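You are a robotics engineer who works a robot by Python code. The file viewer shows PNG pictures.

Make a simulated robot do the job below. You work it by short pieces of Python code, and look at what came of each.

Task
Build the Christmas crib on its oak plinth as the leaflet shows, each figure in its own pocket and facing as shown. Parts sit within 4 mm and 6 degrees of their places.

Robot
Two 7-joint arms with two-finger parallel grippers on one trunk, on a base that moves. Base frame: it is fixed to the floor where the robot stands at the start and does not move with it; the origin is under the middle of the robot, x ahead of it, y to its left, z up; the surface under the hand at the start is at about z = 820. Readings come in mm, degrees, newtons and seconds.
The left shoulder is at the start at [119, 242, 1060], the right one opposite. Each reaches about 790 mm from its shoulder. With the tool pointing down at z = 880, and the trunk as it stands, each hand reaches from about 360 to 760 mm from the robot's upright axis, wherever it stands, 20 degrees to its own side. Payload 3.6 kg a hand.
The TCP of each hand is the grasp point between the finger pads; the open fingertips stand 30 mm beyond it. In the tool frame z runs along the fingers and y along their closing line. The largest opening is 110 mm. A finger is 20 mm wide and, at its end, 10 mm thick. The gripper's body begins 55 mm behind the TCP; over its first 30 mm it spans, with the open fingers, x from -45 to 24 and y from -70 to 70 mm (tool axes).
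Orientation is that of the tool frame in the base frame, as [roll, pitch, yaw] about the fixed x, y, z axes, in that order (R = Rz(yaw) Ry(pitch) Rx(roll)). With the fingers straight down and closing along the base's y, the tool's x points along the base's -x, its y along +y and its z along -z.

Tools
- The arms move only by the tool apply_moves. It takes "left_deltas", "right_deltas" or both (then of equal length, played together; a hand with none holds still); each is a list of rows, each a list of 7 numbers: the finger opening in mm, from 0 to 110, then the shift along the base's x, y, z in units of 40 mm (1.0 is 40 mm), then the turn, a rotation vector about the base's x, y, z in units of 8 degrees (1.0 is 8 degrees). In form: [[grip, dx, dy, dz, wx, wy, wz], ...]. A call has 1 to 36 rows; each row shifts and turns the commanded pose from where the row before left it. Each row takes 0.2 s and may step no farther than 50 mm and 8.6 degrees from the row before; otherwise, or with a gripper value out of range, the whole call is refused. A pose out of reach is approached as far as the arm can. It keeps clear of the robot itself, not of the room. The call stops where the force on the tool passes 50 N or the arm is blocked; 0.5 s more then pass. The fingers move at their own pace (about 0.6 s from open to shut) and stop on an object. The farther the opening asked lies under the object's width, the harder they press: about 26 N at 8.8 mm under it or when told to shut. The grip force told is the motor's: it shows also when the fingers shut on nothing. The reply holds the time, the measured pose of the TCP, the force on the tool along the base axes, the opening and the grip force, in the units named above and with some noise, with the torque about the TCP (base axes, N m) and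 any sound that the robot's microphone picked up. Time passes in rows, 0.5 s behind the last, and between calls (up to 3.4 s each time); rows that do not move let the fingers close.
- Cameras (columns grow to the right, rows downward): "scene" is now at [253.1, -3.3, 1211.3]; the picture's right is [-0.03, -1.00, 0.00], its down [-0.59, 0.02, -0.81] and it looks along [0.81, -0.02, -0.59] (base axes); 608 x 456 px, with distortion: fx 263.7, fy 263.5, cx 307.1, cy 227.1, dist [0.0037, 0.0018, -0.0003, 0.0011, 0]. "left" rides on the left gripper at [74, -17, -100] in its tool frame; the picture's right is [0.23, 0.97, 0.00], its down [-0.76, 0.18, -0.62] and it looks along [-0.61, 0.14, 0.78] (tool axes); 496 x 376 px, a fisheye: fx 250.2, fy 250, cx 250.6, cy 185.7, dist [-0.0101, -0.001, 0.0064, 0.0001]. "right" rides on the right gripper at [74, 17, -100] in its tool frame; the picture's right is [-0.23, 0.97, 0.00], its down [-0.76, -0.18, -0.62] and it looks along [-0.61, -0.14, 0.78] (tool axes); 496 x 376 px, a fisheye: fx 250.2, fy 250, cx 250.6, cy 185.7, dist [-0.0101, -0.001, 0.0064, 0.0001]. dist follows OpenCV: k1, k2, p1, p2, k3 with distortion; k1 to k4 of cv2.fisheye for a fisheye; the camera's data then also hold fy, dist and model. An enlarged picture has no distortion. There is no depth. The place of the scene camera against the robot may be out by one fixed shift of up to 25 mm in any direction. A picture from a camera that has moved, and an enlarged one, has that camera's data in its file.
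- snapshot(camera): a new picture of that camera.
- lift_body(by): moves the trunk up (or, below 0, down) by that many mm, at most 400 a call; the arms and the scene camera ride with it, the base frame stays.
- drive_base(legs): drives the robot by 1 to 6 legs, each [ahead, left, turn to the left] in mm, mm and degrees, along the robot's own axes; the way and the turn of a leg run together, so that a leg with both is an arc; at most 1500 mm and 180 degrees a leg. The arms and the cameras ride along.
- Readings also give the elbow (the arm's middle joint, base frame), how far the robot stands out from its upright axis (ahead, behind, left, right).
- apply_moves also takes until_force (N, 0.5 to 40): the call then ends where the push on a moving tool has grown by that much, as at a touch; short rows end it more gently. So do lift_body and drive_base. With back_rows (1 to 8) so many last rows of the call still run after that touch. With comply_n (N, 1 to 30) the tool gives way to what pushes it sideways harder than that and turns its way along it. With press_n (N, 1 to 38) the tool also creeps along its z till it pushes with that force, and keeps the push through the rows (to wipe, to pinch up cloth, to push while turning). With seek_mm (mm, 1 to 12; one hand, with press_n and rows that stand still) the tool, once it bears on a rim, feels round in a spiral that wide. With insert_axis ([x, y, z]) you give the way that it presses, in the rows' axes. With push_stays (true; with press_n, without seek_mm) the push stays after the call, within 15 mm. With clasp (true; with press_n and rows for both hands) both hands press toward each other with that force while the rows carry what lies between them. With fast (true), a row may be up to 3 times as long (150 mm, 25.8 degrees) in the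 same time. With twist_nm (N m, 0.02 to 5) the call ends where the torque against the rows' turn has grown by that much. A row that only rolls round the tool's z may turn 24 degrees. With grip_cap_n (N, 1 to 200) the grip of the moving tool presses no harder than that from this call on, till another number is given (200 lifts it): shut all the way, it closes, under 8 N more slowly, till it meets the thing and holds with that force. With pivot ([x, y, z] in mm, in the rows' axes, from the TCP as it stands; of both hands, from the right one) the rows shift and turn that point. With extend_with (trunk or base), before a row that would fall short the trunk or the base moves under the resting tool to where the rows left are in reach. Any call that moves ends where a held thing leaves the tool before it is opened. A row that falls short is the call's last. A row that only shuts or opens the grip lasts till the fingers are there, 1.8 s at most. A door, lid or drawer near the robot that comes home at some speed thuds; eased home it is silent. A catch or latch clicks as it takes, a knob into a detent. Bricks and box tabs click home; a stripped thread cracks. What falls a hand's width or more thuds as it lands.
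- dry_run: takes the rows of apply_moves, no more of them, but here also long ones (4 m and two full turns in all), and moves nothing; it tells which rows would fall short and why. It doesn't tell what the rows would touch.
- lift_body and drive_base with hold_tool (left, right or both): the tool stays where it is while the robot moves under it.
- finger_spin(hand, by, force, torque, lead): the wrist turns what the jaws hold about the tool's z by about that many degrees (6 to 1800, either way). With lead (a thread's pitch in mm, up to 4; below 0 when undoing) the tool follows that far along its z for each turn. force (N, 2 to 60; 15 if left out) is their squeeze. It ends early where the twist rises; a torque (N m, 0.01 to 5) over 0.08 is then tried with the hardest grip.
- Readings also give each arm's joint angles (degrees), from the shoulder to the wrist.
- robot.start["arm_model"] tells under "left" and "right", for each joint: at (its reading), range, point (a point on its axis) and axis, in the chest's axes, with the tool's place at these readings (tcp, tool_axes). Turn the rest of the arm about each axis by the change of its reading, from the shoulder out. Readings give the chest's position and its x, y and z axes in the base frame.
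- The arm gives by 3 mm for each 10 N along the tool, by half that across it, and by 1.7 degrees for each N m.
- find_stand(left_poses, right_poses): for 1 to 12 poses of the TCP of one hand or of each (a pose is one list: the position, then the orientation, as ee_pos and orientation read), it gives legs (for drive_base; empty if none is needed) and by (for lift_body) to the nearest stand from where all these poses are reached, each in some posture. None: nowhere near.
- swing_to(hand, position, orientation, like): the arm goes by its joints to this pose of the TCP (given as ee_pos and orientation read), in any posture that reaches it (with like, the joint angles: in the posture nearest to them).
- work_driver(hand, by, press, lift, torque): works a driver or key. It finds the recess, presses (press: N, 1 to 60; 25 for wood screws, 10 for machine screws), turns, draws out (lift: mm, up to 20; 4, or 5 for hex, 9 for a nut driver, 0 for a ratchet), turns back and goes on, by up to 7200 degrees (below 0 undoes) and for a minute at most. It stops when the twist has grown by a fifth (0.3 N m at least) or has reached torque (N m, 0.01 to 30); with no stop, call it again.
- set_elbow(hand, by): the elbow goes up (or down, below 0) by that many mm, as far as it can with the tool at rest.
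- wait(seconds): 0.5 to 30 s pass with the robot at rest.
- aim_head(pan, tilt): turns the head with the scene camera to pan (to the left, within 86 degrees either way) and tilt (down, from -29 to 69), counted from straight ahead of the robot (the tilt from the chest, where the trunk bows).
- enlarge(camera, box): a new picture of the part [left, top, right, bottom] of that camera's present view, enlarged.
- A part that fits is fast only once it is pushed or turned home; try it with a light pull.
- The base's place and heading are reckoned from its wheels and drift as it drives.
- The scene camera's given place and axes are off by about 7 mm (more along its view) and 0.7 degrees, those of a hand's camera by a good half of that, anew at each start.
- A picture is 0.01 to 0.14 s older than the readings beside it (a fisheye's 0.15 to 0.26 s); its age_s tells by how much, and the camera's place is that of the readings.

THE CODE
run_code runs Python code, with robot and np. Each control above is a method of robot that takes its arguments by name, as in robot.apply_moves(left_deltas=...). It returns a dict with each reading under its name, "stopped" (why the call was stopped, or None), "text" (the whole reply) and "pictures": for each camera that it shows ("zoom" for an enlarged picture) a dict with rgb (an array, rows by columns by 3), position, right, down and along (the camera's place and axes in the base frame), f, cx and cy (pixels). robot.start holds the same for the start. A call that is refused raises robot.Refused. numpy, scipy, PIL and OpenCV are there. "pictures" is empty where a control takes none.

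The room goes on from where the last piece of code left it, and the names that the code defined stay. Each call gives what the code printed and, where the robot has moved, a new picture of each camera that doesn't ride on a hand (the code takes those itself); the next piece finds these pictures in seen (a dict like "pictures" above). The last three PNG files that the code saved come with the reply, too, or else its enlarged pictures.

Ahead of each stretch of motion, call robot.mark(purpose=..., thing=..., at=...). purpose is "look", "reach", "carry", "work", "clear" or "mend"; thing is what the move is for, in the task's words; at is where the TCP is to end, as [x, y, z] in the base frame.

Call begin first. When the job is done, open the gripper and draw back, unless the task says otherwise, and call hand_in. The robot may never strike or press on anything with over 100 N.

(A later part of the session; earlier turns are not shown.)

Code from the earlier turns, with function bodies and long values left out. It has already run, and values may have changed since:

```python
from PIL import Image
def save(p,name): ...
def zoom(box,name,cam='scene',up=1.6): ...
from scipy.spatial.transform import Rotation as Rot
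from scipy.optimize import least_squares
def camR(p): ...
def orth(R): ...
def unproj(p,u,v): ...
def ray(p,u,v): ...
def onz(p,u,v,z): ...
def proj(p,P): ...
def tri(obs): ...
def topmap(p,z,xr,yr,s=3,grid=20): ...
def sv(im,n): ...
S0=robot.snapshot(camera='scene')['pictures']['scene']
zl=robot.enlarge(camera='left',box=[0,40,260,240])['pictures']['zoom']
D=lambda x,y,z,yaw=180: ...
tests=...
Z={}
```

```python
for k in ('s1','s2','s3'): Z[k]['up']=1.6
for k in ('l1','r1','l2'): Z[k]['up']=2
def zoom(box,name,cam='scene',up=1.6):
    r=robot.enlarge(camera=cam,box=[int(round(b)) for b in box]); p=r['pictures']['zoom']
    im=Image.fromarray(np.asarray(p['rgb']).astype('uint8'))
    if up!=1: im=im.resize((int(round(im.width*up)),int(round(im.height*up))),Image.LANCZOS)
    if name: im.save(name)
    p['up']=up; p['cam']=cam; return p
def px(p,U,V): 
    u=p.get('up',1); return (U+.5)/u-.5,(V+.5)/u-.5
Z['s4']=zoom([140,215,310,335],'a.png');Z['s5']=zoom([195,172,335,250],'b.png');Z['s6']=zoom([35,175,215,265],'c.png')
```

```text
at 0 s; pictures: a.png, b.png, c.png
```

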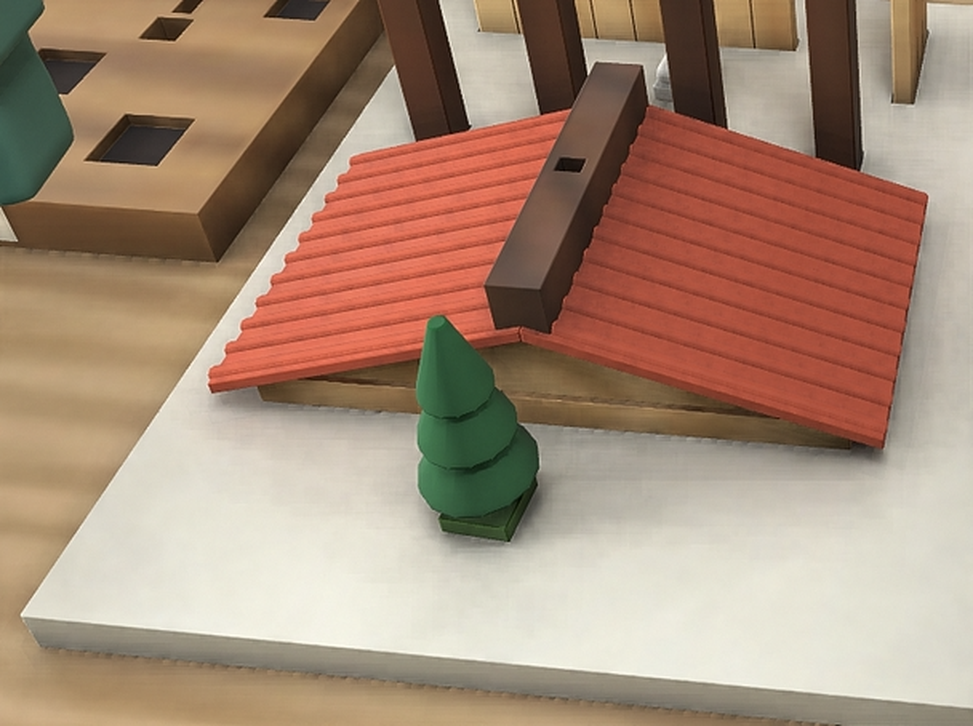

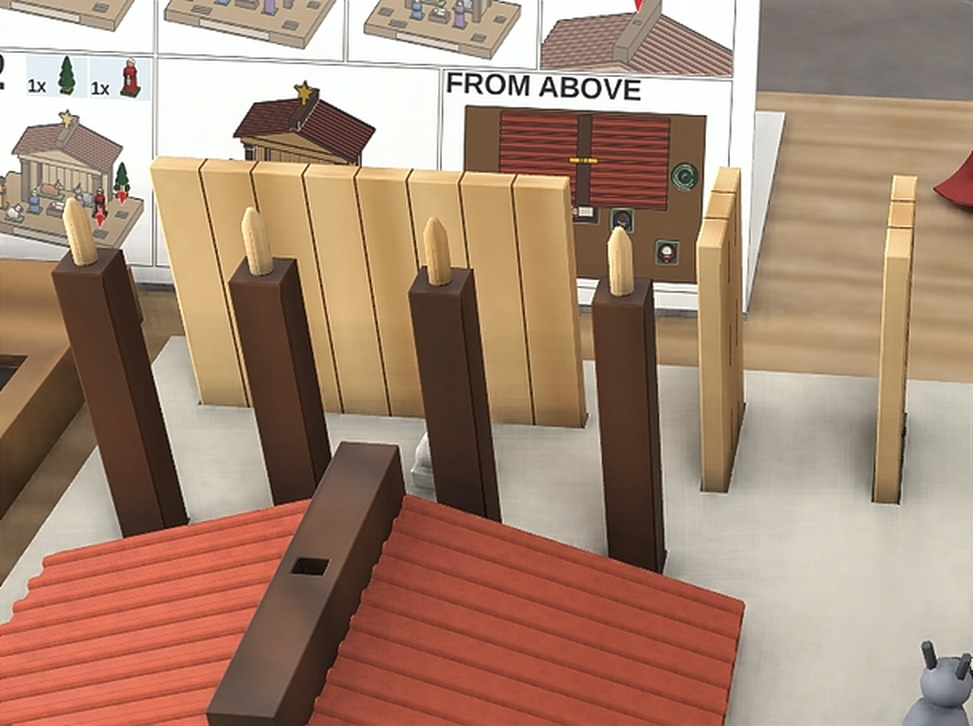

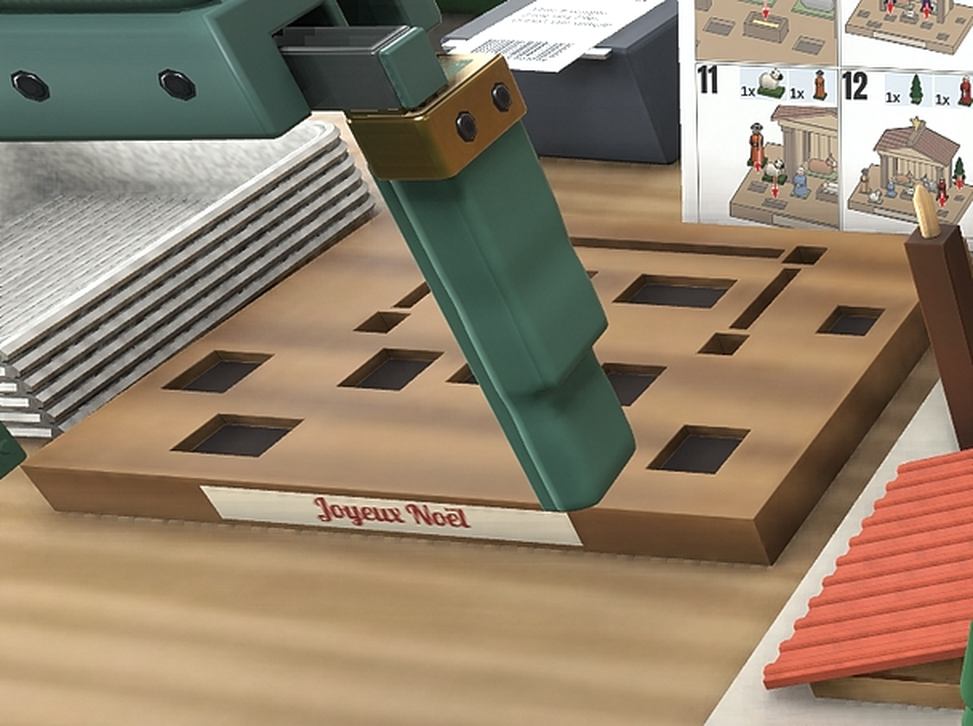

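```python
for k in ('s1','s2','s3'): Z[k]['cam']='scene'
Z['l1']['cam']=Z['l2']['cam']='left';Z['r1']['cam']='right'
O={'b1L':[('s3',99,397),('l1',737,290),('r1',843,156)],'b1R':[('s3',398,459),('l1',410,140),('r1',547,146)],
'b2L':[('s3',575,244),('l1',280,345),('r1',352,413)],'b2R':[('s3',864,364),('r1',94,330)],
'red':[('s1',399,93),('l1',646,756),('r1',758,722)],'jos':[('s1',679,402),('l1',349,464),('r1',591,493)],
'mary':[('s2',846,225),('l1',140,748),('r1',197,893)],'sheepnose':[('s1',579,242),('l1',571,654),('r1',610,641)],
'donk':[('s1',246,326),('l1',768,634),('r1',849,538)],'ox':[('s2',154,150),('r1',635,902)],'hat':[('s2',463,81),('r1',455,948),('l1',366,862)],
'mfar':[('s2',757,468),('r1',250,714),('l1',242,609)],'mright':[('s2',849,546),('r1',200,668),('l1',158,539)],
'mat':[('s4',21,617),('l2',651,258)],'plT':[('s6',754,519),('l2',549,720)],'plB':[('s6',772,564),('l2',549,679)],
'hole':[('s4',570,164),('l2',36,647)],'tree':[('s4',438,322),('l2',88,410)],'roofFL':[('s4',210,390),('l2',490,490)],
'startop':[('s1',607,308),('l1',459,541),('r1',612,580)]}
def corr(p,c):
    q=dict(p);R=orth(camR(p)); q['position']=np.array(p['position'])+R@c[:3]; R2=R@Rot.from_rotvec(np.radians(c[3:6])).as_matrix()
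    q['right'],q['down'],q['along']=R2.T; return q
names=list(O); X0=np.array([tri([(Z[k],*px(Z[k],u,v)) for k,u,v in O[n]])[0] for n in names])
ci={'scene':0,'left':1,'right':2}
def res(x):
    C=x[:18].reshape(3,6);X=x[18:].reshape(-1,3);r=[]
    Q={k:corr(Z[k],C[ci[Z[k]['cam']]]) for k in Z}
    for n,P in zip(names,X):
        for k,u,v in O[n]: r+=list((proj(Q[k],P)-px(Z[k],u,v))/1.0)
    r+=list(C[0]/[12,12,12,.5,.5,.5])+list(C[1]/[2.5,2.5,2.5,.3,.3,.3])+list(C[2]/[2.5,2.5,2.5,.3,.3,.3])
    r.append((X[names.index('plB'),2]-820)/3)
    return np.array(r)
s=least_squares(res,np.r_[np.zeros(18),X0.ravel()],loss='soft_l1')
C0=s.x[:18].reshape(3,6);print(C0.round(2),np.sqrt(np.mean(s.fun**2)))
PT=dict(zip(names,s.x[18:].reshape(-1,3)))
for n in names: print(n,PT[n].round(1))
```

```text
[[ 2.37 -5.61 -6.34 -0.63 -0.46 -0.37]
 [-0.2   3.8  -0.19 -0.28 -0.06  0.18]
 [-0.39 -5.19  0.59  0.06 -0.13 -0.43]] 1.4098370162403
b1L [513.3 -50.3 846.1]
b1R [ 493.  -126.5  846.4]
b2L [ 563.  -196.2  846.5]
b2R [ 520.1 -262.1  845.8]
red [665.  -94.3 896.7]
jos [ 568.2 -131.2  900.2]
mary [ 714.4 -287.   885.5]
sheepnose [ 648.8 -133.7  867.8]
donk [622.1 -59.2 869.8]
ox [ 766.8 -141.9  872.2]
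hat [ 731.  -199.9  912.4]
mfar [ 665.4 -256.4  855.8]
mright [ 640.6 -266.5  856. ]
mat [516.  261.3 833.5]
plT [680.  269.2 844.5]
plB [680.7 269.4 820.1]
hole [636.4 113.9 902.4]
tree [550.8 132.5 916.6]
roofFL [591.4 231.1 846.1]
startop [ 602.3 -127.   891.7]
at 0 s; pictures: none, as the robot has not moved
```

```python
ZC={k:corr(Z[k],C0[ci[Z[k]['cam']]]) for k in Z}
def P(k,U,V,z): p=ZC[k] if isinstance(k,str) else k; return onz(p,*px(p,U,V),z)
def H(k,U,V,xy):
    p=ZC[k] if isinstance(k,str) else k; o,d=ray(p,*px(p,U,V)); t=((np.array(xy[:2])-o[:2])@d[:2])/(d[:2]@d[:2]); return o+t*d
np.set_printoptions(precision=1,suppress=True)
b=P('s5',663,572,834);print('post4 front right',b,'back right',P('s5',666,550,834),'top',H('s5',643,308,b), 'peg',H('s5',620,227,b+[8,8,0]))
zt=H('s5',643,308,b)[2]
for n,c in dict(p1=[(52,273),(102,274),(122,249)],p2=[(229,281),(280,284),(296,259)],p3=[(409,293),(461,295),(473,270)],p4=[(592,304),(644,306),(652,280)]).items(): print(n,[P('s5',*q,zt) for q in c])
for n,(bl,br,tl,tr,tb) in dict(back=[(200,403),(584,427),(150,169),(568,190),(570,177)],w1=[(702,490),(727,491),(696,246),(723,247),(741,168)],w2=[(874,501),(898,502),(885,256),(908,257),(917,177)]).items():
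    a=P('s5',*bl,834);b=P('s5',*br,834);t=H('s5',*tr,b);print(n,a,b,H('s5',*tl,a),t,P('s5',*tb,t[2]))
print('baby',P('s5',415,490,834))
for n,k,c in [('donkey','s1',[(118,512),(223,550),(310,401)]),('red','s1',[(302,293),(417,322),(454,252)]),('jos','s1',[(531,608),(651,683),(733,608)]),('sheep','s1',[(519,217),(508,324),(622,232)]),('ox','s2',[(78,219),(166,342),(258,328)]),('shep','s2',[(333,287),(368,354),(482,349)]),('mary','s2',[(714,372),(834,413),(870,355)])]:
    q=[P(k,*x,841) for x in c];print(n,q,np.linalg.norm(q[0]-q[1]).round(1),np.linalg.norm(q[2]-q[1]).round(1))
print('base h',H('s1',223,550,P('s1',223,571,834)),H('s1',651,683,P('s1',650,706,834)))
print('manger',[P('s2',*x,856) for x in [(757,468),(849,546),(684,619),(597,521)]])
print('roof',[P('s4',*x,902.4) for x in [(485,286),(542,290),(643,66),(595,63)]],[P('s4',*x,846) for x in [(210,390),(884,446),(928,198),(350,162)]],[P('s4',*x,834) for x in [(262,401),(850,448)]])
pk=dict(plinth=[(20,467),(754,519)],sheep=[(171,450),(258,457),(304,419),(220,414)],shep=[(162,387),(226,391),(274,354),(211,351)],mary=[(338,386),(400,390),(444,352),(386,348)],red=[(646,468),(716,474),(751,430),(686,425)],tree=[(816,333),(866,336),(885,309),(838,306)],donk=[(612,302),(713,308),(737,279),(644,274)],
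pFL=[(354,331),(387,333),(410,313),(378,311)],pFR=[(697,352),(733,355),(750,335),(716,333)],pBR=[(783,262),(814,264),(826,248),(796,246)],wR=[(730,328),(747,329),(801,269),(786,268)])
for n,c in pk.items():
    q=np.array([P('s6',*x,844.7) for x in c]);print(n,q.mean(0),[np.linalg.norm(q[i]-q[(i+1)%len(q)]).round(1) for i in range(len(q))],np.degrees(np.arctan2(*(q[0]-q[1])[:2])).round(1))
```

```text
post4 front right [714.1  23.3 834. ] back right [725.5  22.7 834. ] top [714.   25.4 935.4] peg [722.1  31.4 958.1]
p1 [array([737.5, 205.7, 935.4]), array([736.7, 190.3, 935.4]), array([751.8, 188.3, 935.4])]
p2 [array([731.8, 150.9, 935.4]), array([729.8, 135.2, 935.4]), array([744.6, 133.2, 935.4])]
p3 [array([723.8,  95.6, 935.4]), array([722.4,  80. , 935.4]), array([737. ,  78. , 935.4])]
p4 [array([716.5,  40.6, 935.4]), array([715.1,  25.1, 935.4]), array([730. ,  23.3, 935.4])]
back [815.2 198.1 834. ] [797.1  54.7 834. ] [815.5 197.  930.1] [797.1  53.9 930.5] [806.4  53.9 930.5]
w1 [758.3  11.1 834. ] [757.6   2.4 834. ] [758.4  10.6 930.9] [757.6   2.1 930.8] [811.2  -3.7 930.8]
w2 [751.  -48.3 834. ] [750.2 -56.5 834. ] [750.9 -48.7 930.9] [750.3 -55.8 930.8] [803.6 -62.9 930.8]
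baby [760.2 110.9 834. ]
donkey [array([597.5, -32.1, 841. ]), array([586.9, -52.8, 841. ]), array([628.6, -75.1, 841. ])] 23.3 47.3
red [array([662.9, -77.2, 841. ]), array([ 652.8, -101.8,  841. ]), array([ 676.1, -113.9,  841. ])] 26.6 26.2
jos [array([ 570.8, -112.2,  841. ]), array([ 552.1, -131.7,  841. ]), array([ 570., -152.,  841.])] 27.1 27.1
sheep [array([ 688.2, -131.1,  841. ]), array([ 651.8, -122.1,  841. ]), array([ 682.4, -154.3,  841. ])] 37.5 44.4
ox [array([ 781.9, -128.9,  841. ]), array([ 730.7, -142. ,  841. ]), array([ 735.8, -165.3,  841. ])] 52.8 23.8
shep [array([ 751.8, -187.3,  841. ]), array([ 725.2, -189.3,  841. ]), array([ 726.6, -217. ,  841. ])] 26.7 27.8
mary [array([ 716.9, -269.4,  841. ]), array([ 701.3, -291.7,  841. ]), array([ 722.6, -308.8,  841. ])] 27.3 27.3
base h [587.5 -52.9 840.3] [ 552.5 -131.9  840.5]
manger [array([ 665.3, -256.4,  856. ]), array([ 640.4, -266.4,  856. ]), array([ 619.5, -224.5,  856. ]), array([ 649.1, -216.3,  856. ])]
roof [array([579.6, 128.7, 902.4]), array([577.6, 111.3, 902.4]), array([691.1,  98. , 902.4]), array([693.3, 115.5, 902.4])] [array([591.3, 231.1, 846. ]), array([563.9,  10.8, 846. ]), array([682.2,  -3.5, 846. ]), array([707.7, 220.7, 846. ])] [array([597. , 219.6, 834. ]), array([573.3,  22.4, 834. ])]
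plinth [699.5 426.3 844.7] [np.float64(316.8), np.float64(316.8)] 6.9
sheep [738.7 508.1 844.7] [np.float64(39.8), np.float64(26.0), np.float64(38.7), np.float64(25.0)] 7.8
shep [786.3 548.5 844.7] [np.float64(30.6), np.float64(28.6), np.float64(30.6), np.float64(28.0)] 6.7
mary [786.2 471.1 844.7] [np.float64(29.4), np.float64(29.5), np.float64(28.7), np.float64(29.8)] 6.9
red [725.4 308.6 844.7] [np.float64(30.7), np.float64(29.4), np.float64(29.4), np.float64(29.2)] 8.3
tree [821.6 277.  844.7] [np.float64(24.3), np.float64(23.0), np.float64(23.6), np.float64(23.2)] 7.0
donk [850.  371.  844.7] [np.float64(51.2), np.float64(26.2), np.float64(48.3), np.float64(25.8)] 7.0
pFL [824.8 498.1 844.7] [np.float64(16.5), np.float64(17.0), np.float64(16.4), np.float64(17.1)] 6.9
pFR [803.5 329.6 844.7] [np.float64(17.6), np.float64(16.3), np.float64(16.6), np.float64(15.7)] 8.9
pBR [882.7 320.4 844.7] [np.float64(16.4), np.float64(15.6), np.float64(16.2), np.float64(15.7)] 7.8
wR [842.8 324.6 844.7] [np.float64(8.4), np.float64(53.9), np.float64(7.9), np.float64(54.0)] 6.8
at 0 s; pictures: none, as the robot has not moved
```

```python
AM=robot.start['arm_model']
def fk(side,q,full=False):
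    m=AM[side];R=np.eye(3);t=np.zeros(3);pts=[];axs=[]
    for i in range(7):
        a=np.array(m['axis'][i]);a=a/np.linalg.norm(a);p=np.array(m['point'][i])
        pts.append(R@p+t);axs.append(R@a)
        th=np.radians(q[i]-m['at'][i]);K=np.array([[0,-a[2],a[1]],[a[2],0,-a[0]],[-a[1],a[0],0]]);Ri=np.eye(3)+np.sin(th)*K+(1-np.cos(th))*K@K
        t=t+R@(p-Ri@p);R=R@Ri
    T=R@np.array(m['tcp'])+t; Rt=R@orth(np.array(m['tool_axes']).T)
    return (T,Rt,np.array(pts),np.array(axs)) if full else (T,Rt)
st=robot.start
cR=orth(np.array(st['chest axes']).T);cP=np.array(st['chest position'])
T,Rt,pts,axs=fk('left',st['left_joint angles'],True);print(cR@T+cP,(cR@Rt).round(2));print((pts@cR.T+cP).round())
def Rz(a): return Rot.from_euler('z',a,degrees=True).as_matrix()
def Rdown(yaw): return Rot.from_euler('xyz',[180,0,yaw],degrees=True).as_matrix()
def chest(base,tilt=16.08,cx=100,cz=1065.4):
    Rb=Rz(base[2]);return Rb@Rot.from_euler('y',tilt,degrees=True).as_matrix(),np.array([base[0],base[1],0])+Rb@np.array([cx,0,cz])
def ik(side,ch,Pw,Rw,q0,iters=60,reg=0.0):
    R,p=ch;Pt=R.T@(np.array(Pw)-p);Rt=R.T@Rw;q=np.array(q0,float);rg=np.array(AM[side]['range'])
    for _ in range(iters):
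        T,Rc,pts,axs=fk(side,q,True);e=np.r_[Pt-T,200*Rot.from_matrix(Rt@Rc.T).as_rotvec()]
        if np.linalg.norm(e)<0.2: break
        J=np.r_[np.cross(axs,T-pts).T,200*axs.T]
        for _2 in range(3):
            dq=np.degrees(J.T@np.linalg.solve(J@J.T+100*np.eye(6),e))
            lim=((q<=rg[:,0]+3.01)&(dq<0))|((q>=rg[:,1]-3.01)&(dq>0))
            if not lim.any():break
            J[:,lim]=0
        dq*=min(1,15/max(1e-9,abs(dq).max()));q=np.clip(q+dq,rg[:,0]+3,rg[:,1]-3)
    return q,np.linalg.norm(e)
m=AM['left'];sh=np.array(m['point'][1])
for e in (2,30,60,106.5):
    q=np.array(m['at']);q[3]=e;_,_,pts,_=fk('left',q,True);print(e,np.linalg.norm(pts[5]-sh))
for yaw in range(0,360,30):
    q,e=ik('left',chest([0,0,0]),[560,200,900],Rdown(yaw),st['left_joint angles'],200);print(yaw,q.round(),round(e,1))
print(robot.dry_run(left_deltas=[[110,8,0,-4,0,0,0]])['text'])
print(robot.dry_run(left_deltas=[[110,6,0,-4,0,0,0]])['text'])
print(robot.dry_run(left_deltas=[[110,7,0,-4,0,0,0]])['text'])
```

```text
[ 469.9  226.3 1073.6] [[-1.  0.  0.]
 [ 0.  1. -0.]
 [-0. -0. -1.]]
[[ 119.  175. 1060.]
 [ 119.  243. 1060.]
 [ 170.  312. 1096.]
 [ 309.  455. 1190.]
 [ 374.  392. 1223.]
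 [ 470.  226. 1264.]
 [ 470.  226. 1209.]]
2 600.9581141548017
30 594.718917167407
60 548.9458758209405
106.5 406.2170109682754
0 [  82.   32.  -50.   96.  142. -161.  -56.] 0.0
30 [  83.   33.  -51.   96.  141. -159.  -28.] 0.0
60 [  88.   35.  -59.   96.  135. -145.   -8.] 0.0
90 [  94.   38.  -67.   96.  132. -134.   15.] 0.0
120 [ 100.   39.  -76.   96.  130. -125.   40.] 0.0
150 [ 106.   40.  -84.   96.  130. -118.   66.] 0.0
180 [ 111.   40.  -92.   96.  130. -111.   92.] 0.0
210 [ 117.   40. -100.   96.  131. -104.  118.] 0.0
240 [ 123.   39. -108.   96.  132.  -98.  144.] 0.0
270 [ 130.   36. -118.   96.  134.  -89.  169.] 0.0
300 [ 144.   26. -144.   92.  153.  -69.  169.] 28.9
330 [ 140.   32. -144.   88.  161.  -63.  169.] 100.1
left hand would fall short: row 1 (row 1: the arm is stretched; short by 84.0 mm and 0.0 degrees; no clear posture reaches the last pose from here; it does with the base 100.0 mm ahead and 0.0 to the left and the trunk moved by -150.0; with extend_with the robot looks for a place from which the rows are in reach)
every row is in reach
left hand would fall short: row 1 (row 1: the arm is stretched; short by 37.0 mm and 0.0 degrees; the last pose is in reach with the trunk moved by -100.0 mm; with extend_with the robot looks for a place from which the rows are in reach)
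at 0 s; pictures: scene
```

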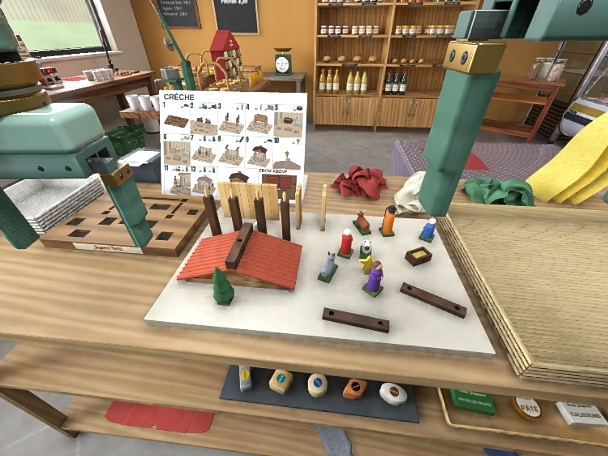

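```python
Z['s7']=zoom([0,300,330,456],'a.png',up=2); Z['l3']=zoom([90,0,400,140],'b.png',cam='left',up=2.5); Z['r2']=zoom([130,20,450,130],'c.png',cam='right',up=2.5)
```

```text
at 0 s; pictures: a.png, b.png, c.png
```

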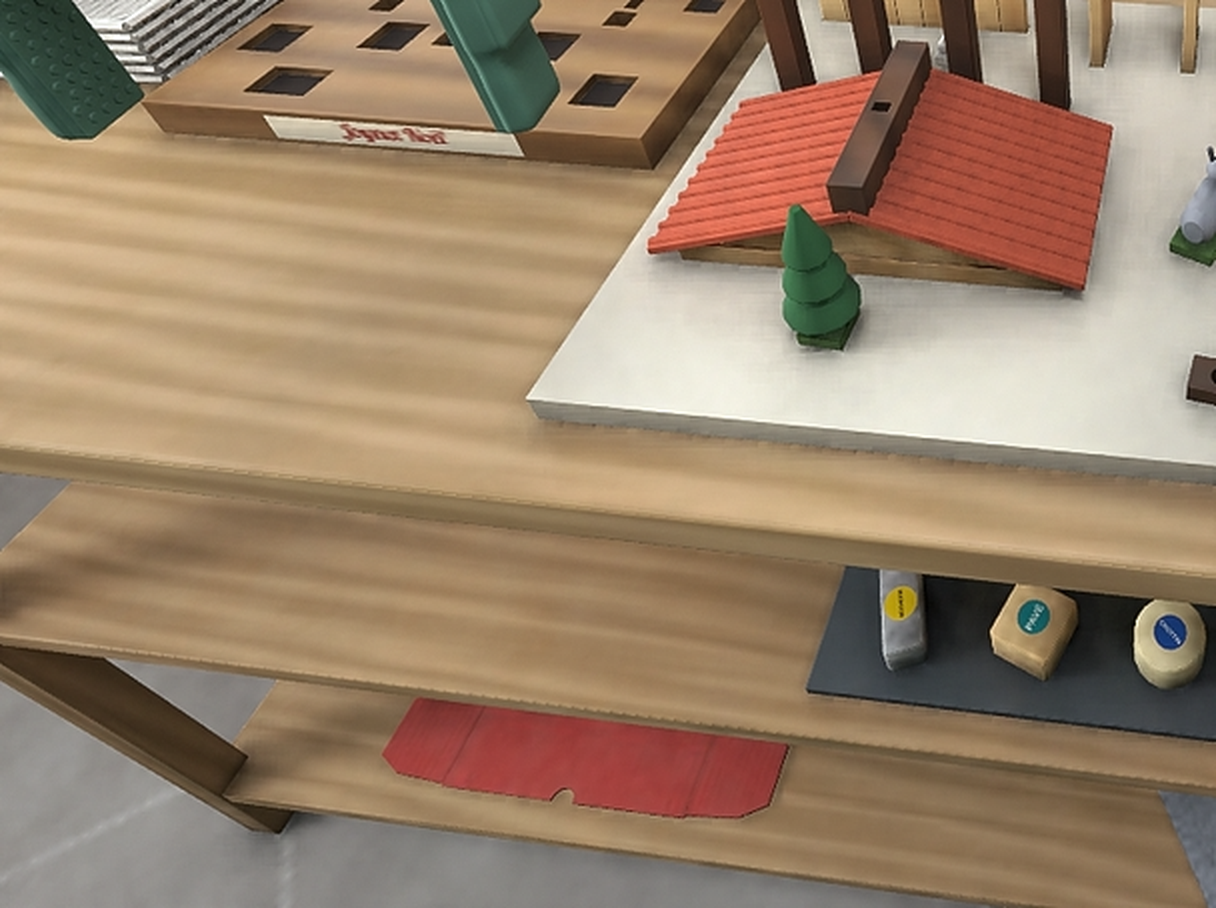

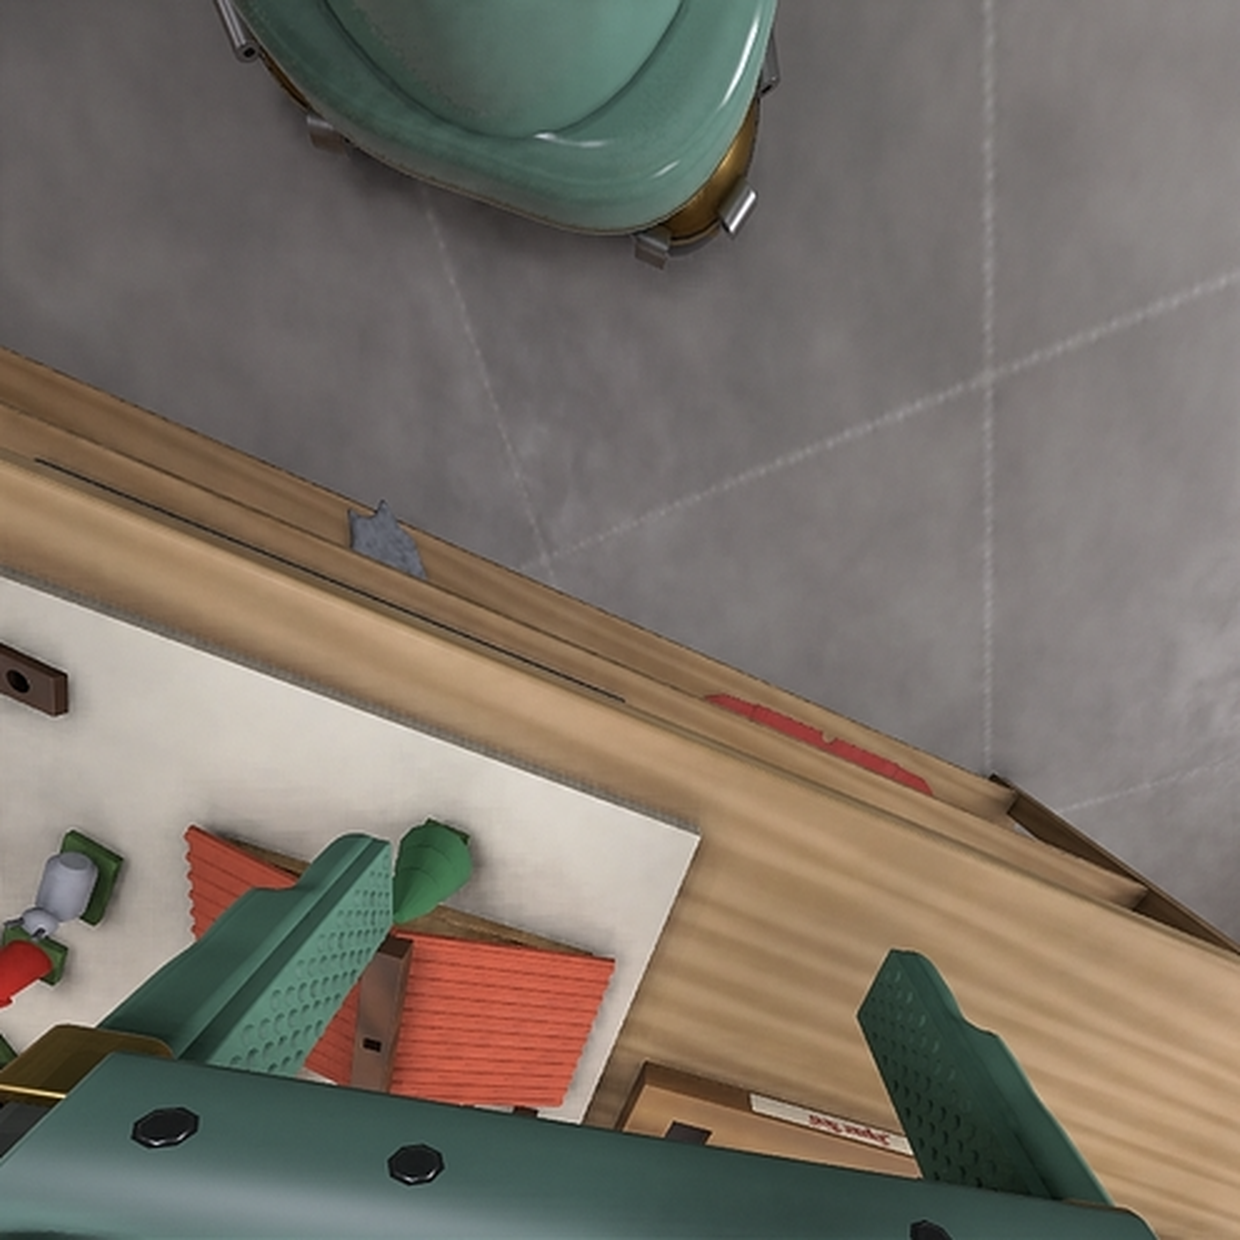

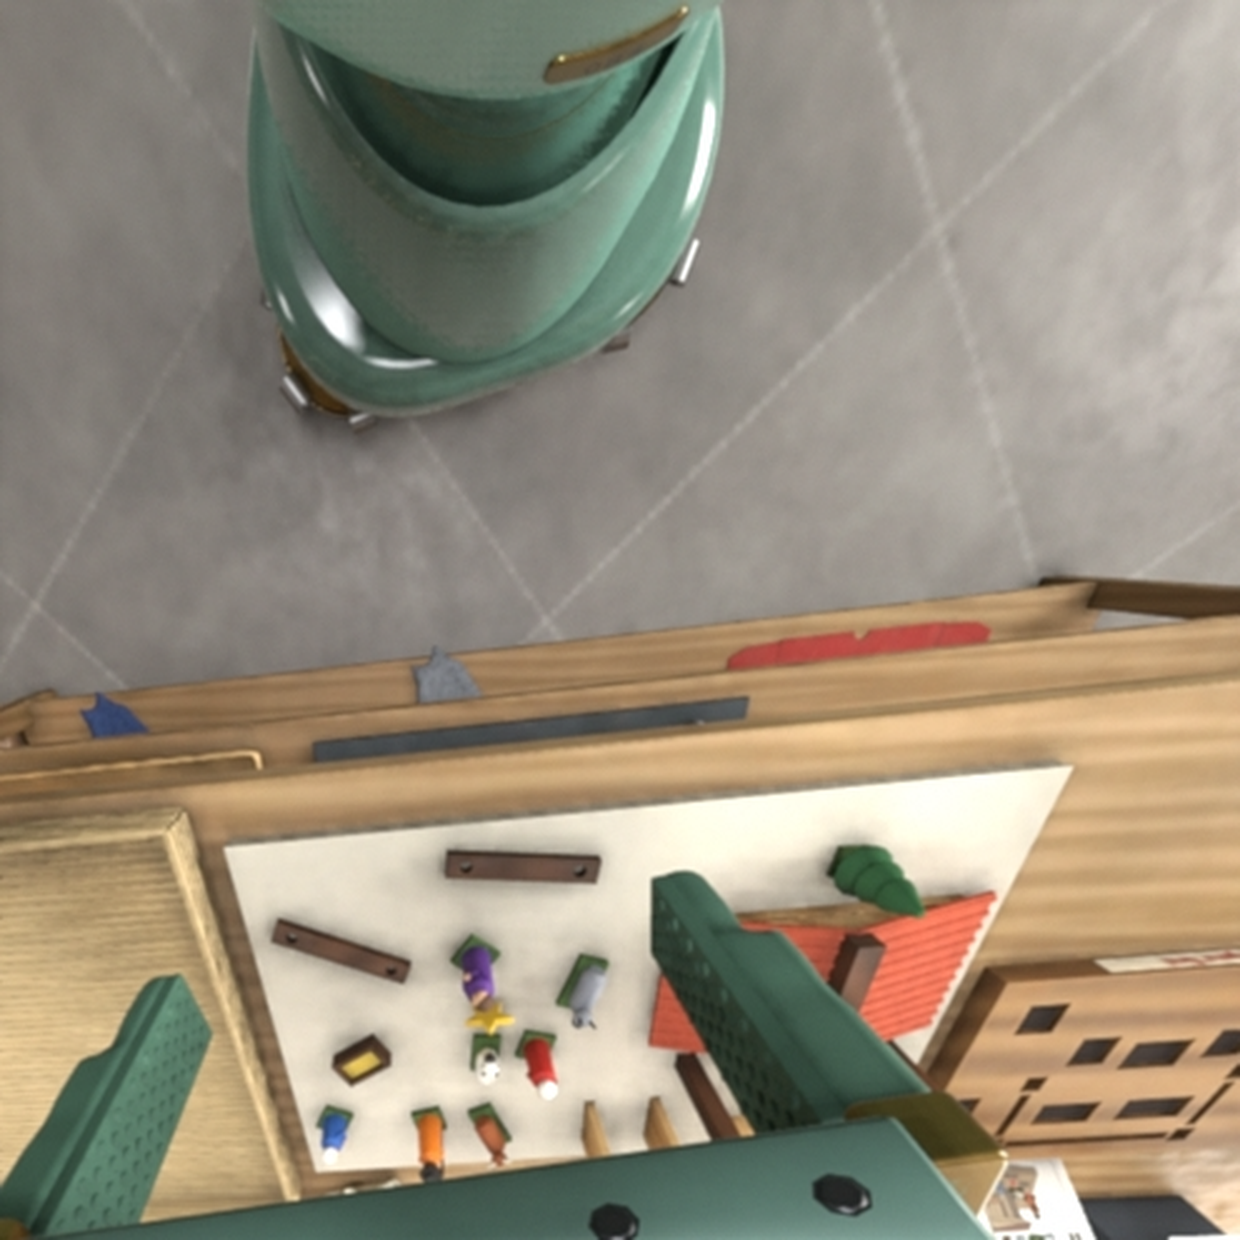

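```python
ZC={k:corr(Z[k],C0[ci[Z[k]['cam']]]) for k in Z}
def T(*obs): return tri([(ZC[k] if isinstance(k,str) else k,*px(ZC[k] if isinstance(k,str) else k,u,v)) for k,u,v in obs])
print('notch',T(('s7',564,792),('l3',828,741),('r2',860,636)))
print('slate',T(('s7',807,691),('l3',623,699),('r2',748,698)))
print('leg foot',T(('s7',283,833),('l3',990,777),('r2',1041,580)))
z=T(('s7',564,792),('l3',828,741),('r2',860,636))[0][2]
print('low shelf',P('s7',230,800,z),P('s7',1100,900,z),P('l3',10,352,z))
z=T(('s7',807,691),('l3',623,699),('r2',748,698))[0][2]-5
print('mid shelf',P('s7',10,641,z),P('s7',1200,778,z))
print('top',P('s7',10,450,820),P('s7',1200,575,820))
print('roller',T(('l3',738,210),('r2',686,262)),T(('l3',652,248),('r2',617,342)),T(('l3',322,132),('r2',362,420)),T(('l3',240,40),('r2',293,390)))
```

```text
notch (array([579.9, 517. , 120.3]), [2.9, 0.7, 2.5])
slate (array([530. , 209.7, 473.2]), [0.9, 1.2, 1.1])
leg foot (array([586.4, 836.3,  13.2]), [1.2, 1.8, 0.7])
low shelf [581.7 828.  120.3] [493.7  16.7 120.3] [ 413.2 -515.2  120.3]
mid shelf [575.5 788.9 468.2] [477.  -54.7 468.2]
top [503.9 487.8 820. ] [439.5 -36.9 820. ]
roller (array([141.1, 235. , 137.7]), [0.2, 0.2]) (array([186. , 157.1, 139.3]), [1.8, 1.8]) (array([ 186.3, -160.6,  143.4]), [0.9, 0.9]) (array([ 139.9, -241.2,  110.9]), [4.4, 4.4])
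at 0 s; pictures: none, as the robot has not moved
```

```python
Z['l4']=zoom([0,0,496,376],None,cam='left')
def pose(r,side='left'): return np.array(r[side+'_ee_pos'],float),Rot.from_euler('xyz',r[side+'_orientation'],degrees=True).as_matrix()
Tp,Tr=pose(robot.start)
def toolpt(p,U,V,ax,val,T=None):
    T=T or (Tp,Tr)
    o,d=ray(p,*px(p,U,V));o=T[1].T@(o-T[0]);d=T[1].T@d;return o+d*(val-o[ax])/d[ax]
for q in [(235,402),(547,440),(200,447),(562,488),(80,590),(630,595),(350,470),(440,570),(220,730),(555,730)]: print(q,toolpt(Z['l4'],*q,0,24))
print('finger',[toolpt(Z['l3'],*q,0,10) for q in [(390,842),(345,836),(298,884),(255,890),(100,1025),(893,951),(918,953),(968,1022),(995,1033),(1112,1205)]])
print('inner',[toolpt(Z['l3'],*q,1,-55) for q in [(390,842),(395,920),(300,1070),(205,1060)]],[toolpt(Z['l3'],*q,1,55) for q in [(893,951),(857,1017),(920,1175),(1020,1190)]])
Z['s8']=zoom([0,40,170,260],'a.png',up=2); Z['s9']=zoom([400,0,608,230],'b.png',up=2)
S0c=corr(S0,C0[0])
print('leaflet bottom',onz(S0c,303,203,820),onz(S0c,165,196,820))
zz=Z['s5'];print(P('s5',752,316,820),P('s6',682,222,820))
Z['s10']=zoom([150,80,320,215],'c.png')
```

```text
(235, 402) [ 24.  -61.  -52.9]
(547, 440) [ 24.   65.3 -45.4]
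(200, 447) [ 24.  -58.4 -70.3]
(562, 488) [ 24.   54.5 -68.5]
(80, 590) [ 24.  -55.7 -96.1]
(630, 595) [ 24.   52.6 -94.5]
(350, 470) [ 24.  -19.5 -71.5]
(440, 570) [ 24.    3.9 -91.7]
(220, 730) [  24.   -28.5 -107.7]
(555, 730) [  24.    19.5 -109.5]
finger [array([ 10. , -61.6,  42.7]), array([ 10. , -70.4,  40.7]), array([ 10. , -70.2,  16.2]), array([ 10. , -75.4,  10.9]), array([ 10. , -75.9, -30.5]), array([10. , 58.3, 44. ]), array([10. , 65.8, 46. ]), array([10. , 67.6, 16.9]), array([10. , 73.1, 14.6]), array([ 10. ,  73. , -31.7])]
inner [array([ 19.8, -55. ,  21.1]), array([  2.1, -55. ,  23.8]), array([  0.9, -55. , -23.1]), array([ 19.8, -55. , -43.6])] [array([12.8, 55. , 37.7]), array([-7.1, 55. , 38.3]), array([ -7.9,  55. , -13.8]), array([ 11.3,  55. , -33.3])]
leaflet bottom [901.1  -6.6 820. ] [948.6 407.2 820. ]
[894.8  -7.2 820. ] [961.4 423.2 820. ]
at 0 s; pictures: a.png, b.png, c.png
```

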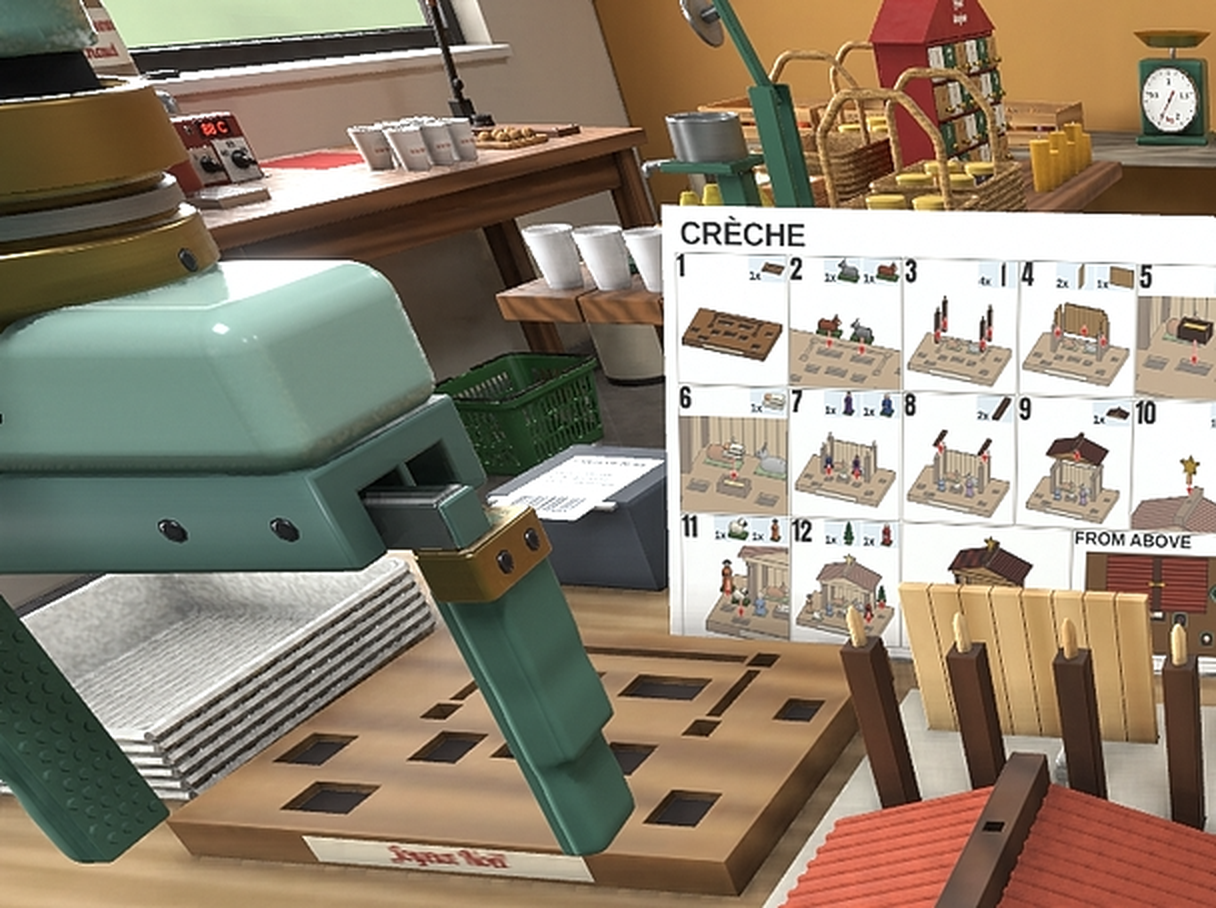

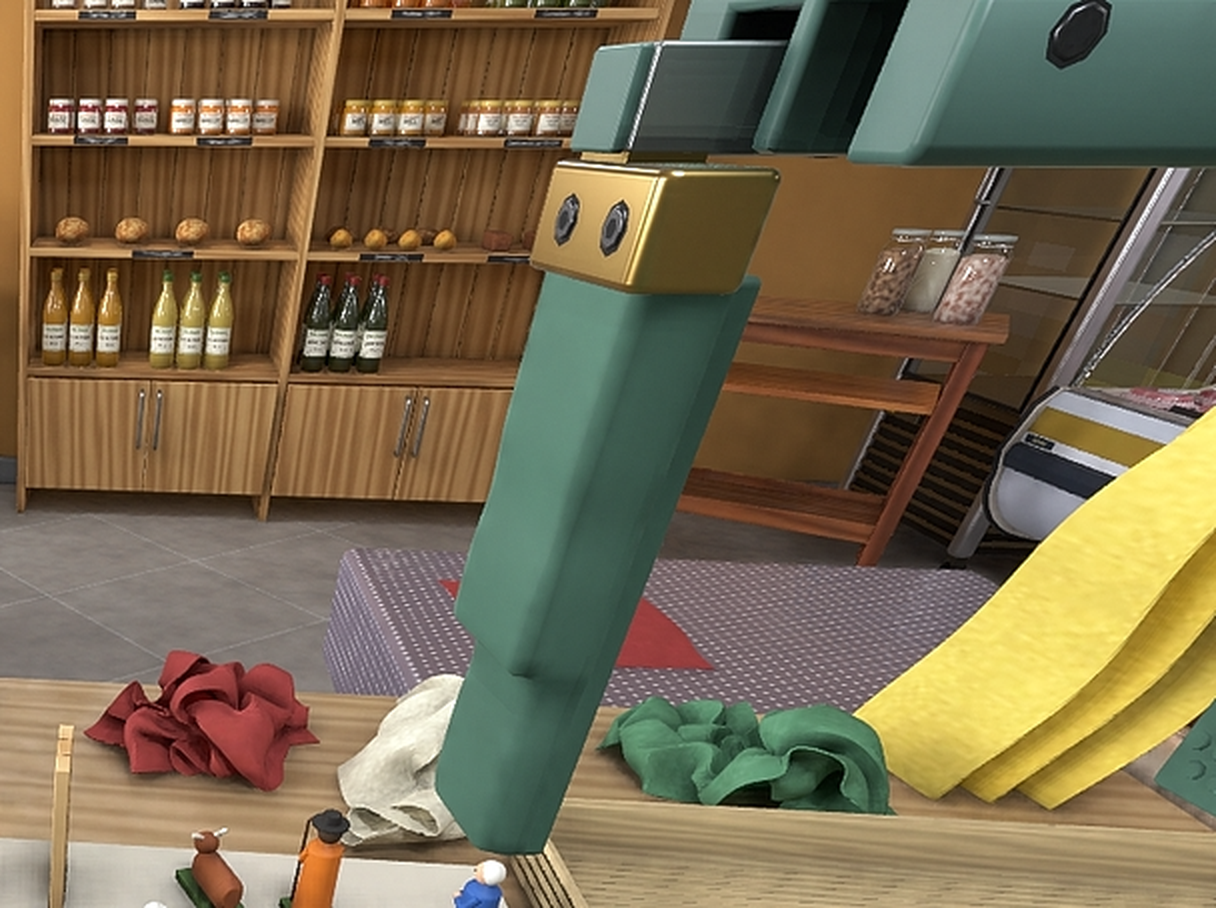

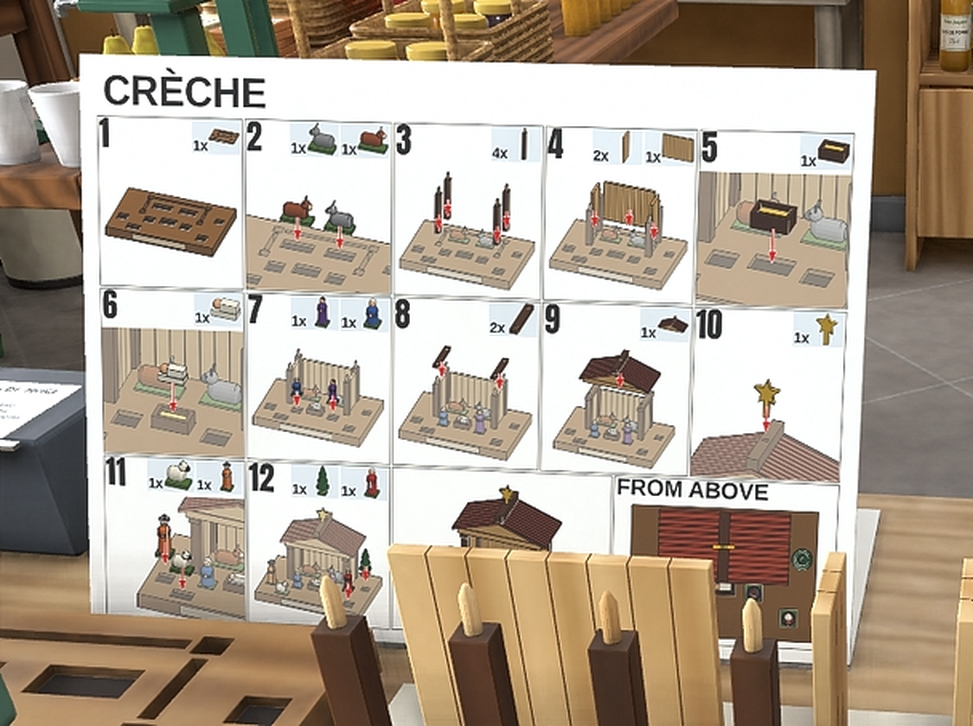

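```python
def Rt(yaw,lean=0,roll=0):
    # tool x (camera side) points to heading yaw; lean>0 tips the hand's body toward the camera side; roll about tool x
    return Rdown(yaw)@Rot.from_euler('y',-lean,degrees=True).as_matrix()@Rot.from_euler('x',roll,degrees=True).as_matrix()
print(Rt(180,20)[:,2])
na=np.array([np.cos(np.radians(-7)),np.sin(np.radians(-7))]);nb=np.array([-na[1],na[0]])
def pl(a,b,z): return np.r_[np.array([814.2,413.9])+a*na+b*nb,z]
SEQ=[('oxP',[759,-147,873],Rt(194)),('oxPu',[759,-147,1010],Rt(194)),('ox',pl(41,38,880),Rt(83)),('donkP',[613,-54,873],Rt(152)),('donk',pl(41,-38,880),Rt(263)),
('p1',[744,197,930],Rt(173)),('p1u',[744,197,1040],Rt(173)),('BLu',pl(80,85,1000),Rt(173)),('BL',pl(80,85,940),Rt(173)),('wallP',[810,126,925],Rt(83)),('wallu',pl(80,0,1050),Rt(83)),('wall',pl(80,0,940),Rt(83)),('w2P',[777,-56,925],Rt(173)),('sidewu',pl(40,85,1060),Rt(173)),
('mangP',[643,-240,870],Rt(28)),('mang',pl(-35,0,880),Rt(173)),('babyP',[765,100,870],Rt(173)),('baby',pl(-35,0,895),Rt(83)),('maryP',[718,-281,885],Rt(52,22)),('maryPu',[718,-281,970],Rt(52,22)),('mary',pl(-45,53,890),Rt(173,22)),('josP',[563,-140,890],Rt(228,22)),('jos',pl(-45,-53,895),Rt(173,22)),
('b1P',[503,-88,866],Rt(75)),('b1u',[503,-88,1000],Rt(75)),('b1',pl(40,85,1020),Rt(173)),('b2P',[541,-229,866],Rt(57)),('b2',pl(40,-85,980),Rt(173)),('roofP',[636,114,918],Rt(173)),('roofu',[636,114,1080],Rt(173)),('roof',pl(40,0,1080),Rt(173)),
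('starP',[603,-127,895],Rt(83)),('star',pl(40,0,1110),Rt(83)),('sheepP',[667,-138,873],Rt(167)),('sheep',pl(-86,84,880),Rt(263)),('shepP',[748,-202,900],Rt(3,22)),('shep',pl(-54,130,905),Rt(173,22)),('treeP',[551,132,890],Rt(83,25)),('tree',pl(24,-145,895),Rt(263,25)),('redP',[670,-96,890],Rt(-20+180)),('red',pl(-75,-115,895),Rt(-7))]
def stand(hrel,s,b):
    h=hrel-7; sh=np.array([444,0])-s*na+b*nb; o=sh-(Rz(h)@[119,242,0])[:2]; return np.r_[o,h]
def drytest(B,seq):
    Tn,Rn=pose(robot.start); Rb=Rz(B[2]); rows=[];out=[]
    for n,Pw,Rw in seq:
        Pl=Rb.T@(np.array(Pw)-[B[0],B[1],0]);Rl=Rb.T@Rw
        rv=Rot.from_matrix(Rl@Rn.T).as_rotvec(degrees=True)
        t=robot.dry_run(left_deltas=[[50,*((Pl-Tn)/40),*(rv/8)]])['text']
        if 'every row' not in t: out.append(f'  {n} {Pl.round()} {t[30:260]}')
    return out
for c in [(-35,40,190)]:
    B=stand(*c);print(c,B,'axis to edge',-(B[:2]-[444,0])@na)
    q=np.array(st['left_joint angles']);
    for n,Pw,Rw in SEQ:
        W=np.array(Pw)-190*Rw[:,2];S=np.r_[B[:2]+(Rz(B[2])@[119,242,0])[:2],1060];print(n,int(np.linalg.norm(W-S)),end='; ')
    print();print('\n'.join(drytest(B,SEQ)))
```

```text
[ 0.3  0.  -0.9]
(-35, 40, 190) [177.1  93.2 -42. ] axis to edge 276.2845908673431
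oxP 475; oxPu 495; ox 500; donkP 309; donk 458; p1 322; p1u 359; BLu 575; BL 564; wallP 392; wallu 542; wall 516; w2P 432; sidewu 562; mangP 484; mang 417; babyP 350; baby 418; maryP 535; maryPu 542; mary 399; josP 396; jos 321; b1P 291; b1u 319; b1 550; b2P 437; b2 449; roofP 228; roofu 306; roof 521; starP 366; star 534; sheepP 408; sheep 442; shepP 554; shep 459; treeP 134; tree 383; redP 378; red 320; 
  p1u [ 352.  456. 1040.] w 1 (row 1: joint 1, 5 at its end (1 is at the shoulder); short by 131.0 mm and 18.0 degrees; another posture of the arm reaches the last pose; with extend_with the robot looks for a place from which the rows are in reach)
  BLu [ 276.  780. 1000.] w 1 (row 1: joint 1, 5 at its end (1 is at the shoulder); short by 428.0 mm and 25.0 degrees; another posture of the arm reaches the last pose; with extend_with the robot looks for a place from which the rows are in reach)
  BL [276. 780. 940.] w 1 (row 1: joint 1, 5 at its end (1 is at the shoulder); short by 372.0 mm and 22.0 degrees; another posture of the arm reaches the last pose; with extend_with the robot looks for a place from which the rows are in reach)
  wallu [ 324.  710. 1050.] w 1 (row 1: joint 1, 5 at its end (1 is at the shoulder); short by 368.0 mm and 40.0 degrees; another posture of the arm reaches the last pose; with extend_with the robot looks for a place from which the rows are in reach)
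  sidewu [ 243.  757. 1060.] w 1 (row 1: joint 1, 5 at its end (1 is at the shoulder); short by 471.0 mm and 28.0 degrees; another posture of the arm reaches the last pose; with extend_with the robot looks for a place from which the rows are in reach)
  b1 [ 243.  757. 1020.] w 1 (row 1: joint 1, 5 at its end (1 is at the shoulder); short by 448.0 mm and 27.0 degrees; another posture of the arm reaches the last pose; with extend_with the robot looks for a place from which the rows are in reach)
  b2 [340. 618. 980.] w 1 (row 1: joint 1, 5 at its end (1 is at the shoulder); short by 183.0 mm and 15.0 degrees; another posture of the arm reaches the last pose; with extend_with the robot looks for a place from which the rows are in reach)
  roofP [327. 322. 918.] w 1 (row 1: joint 4 at its end (1 is at the shoulder); short by 22.0 mm and 3.0 degrees; the last pose is in reach with the trunk moved by 50.0 mm; with extend_with the robot looks for a place from which the rows are in reach)
  roofu [ 327.  322. 1080.] w 1 (row 1: joint 1, 5 at its end (1 is at the shoulder); short by 128.0 mm and 26.0 degrees; another posture of the arm reaches the last pose; with extend_with the robot looks for a place from which the rows are in reach)
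  roof [ 292.  688. 1080.] w 1 (row 1: joint 1, 5 at its end (1 is at the shoulder); short by 397.0 mm and 29.0 degrees; another posture of the arm reaches the last pose; with extend_with the robot looks for a place from which the rows are in reach)
  star [ 292.  688. 1110.] w 1 (row 1: joint 1, 5 at its end (1 is at the shoulder); short by 423.0 mm and 47.0 degrees; another posture of the arm reaches the last pose; with extend_with the robot looks for a place from which the rows are in reach)
  sheep [140. 684. 880.] w 1 (row 1: joint 1, 5 at its end (1 is at the shoulder); short by 407.0 mm and 85.0 degrees; another posture of the arm reaches the last pose; with extend_with the robot looks for a place from which the rows are in reach)
  shep [140. 740. 905.] w 1 (row 1: joint 1, 5 at its end (1 is at the shoulder); short by 425.0 mm and 27.0 degrees; another posture of the arm reaches the last pose; with extend_with the robot looks for a place from which the rows are in reach)
  treeP [252. 279. 890.] w 1 (row 1: joint 4 at its end (1 is at the shoulder); short by 149.0 mm and 31.0 degrees; the last pose is in reach with the trunk moved by 200.0 mm; with extend_with the robot looks for a place from which the rows are in reach)
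  tree [362. 560. 895.] w 1 (row 1: joint 1, 7 at its end (1 is at the shoulder); short by 128.0 mm and 41.0 degrees; another posture of the arm reaches the last pose; with extend_with the robot looks for a place from which the rows are in reach)
at 0 s; pictures: scene
```

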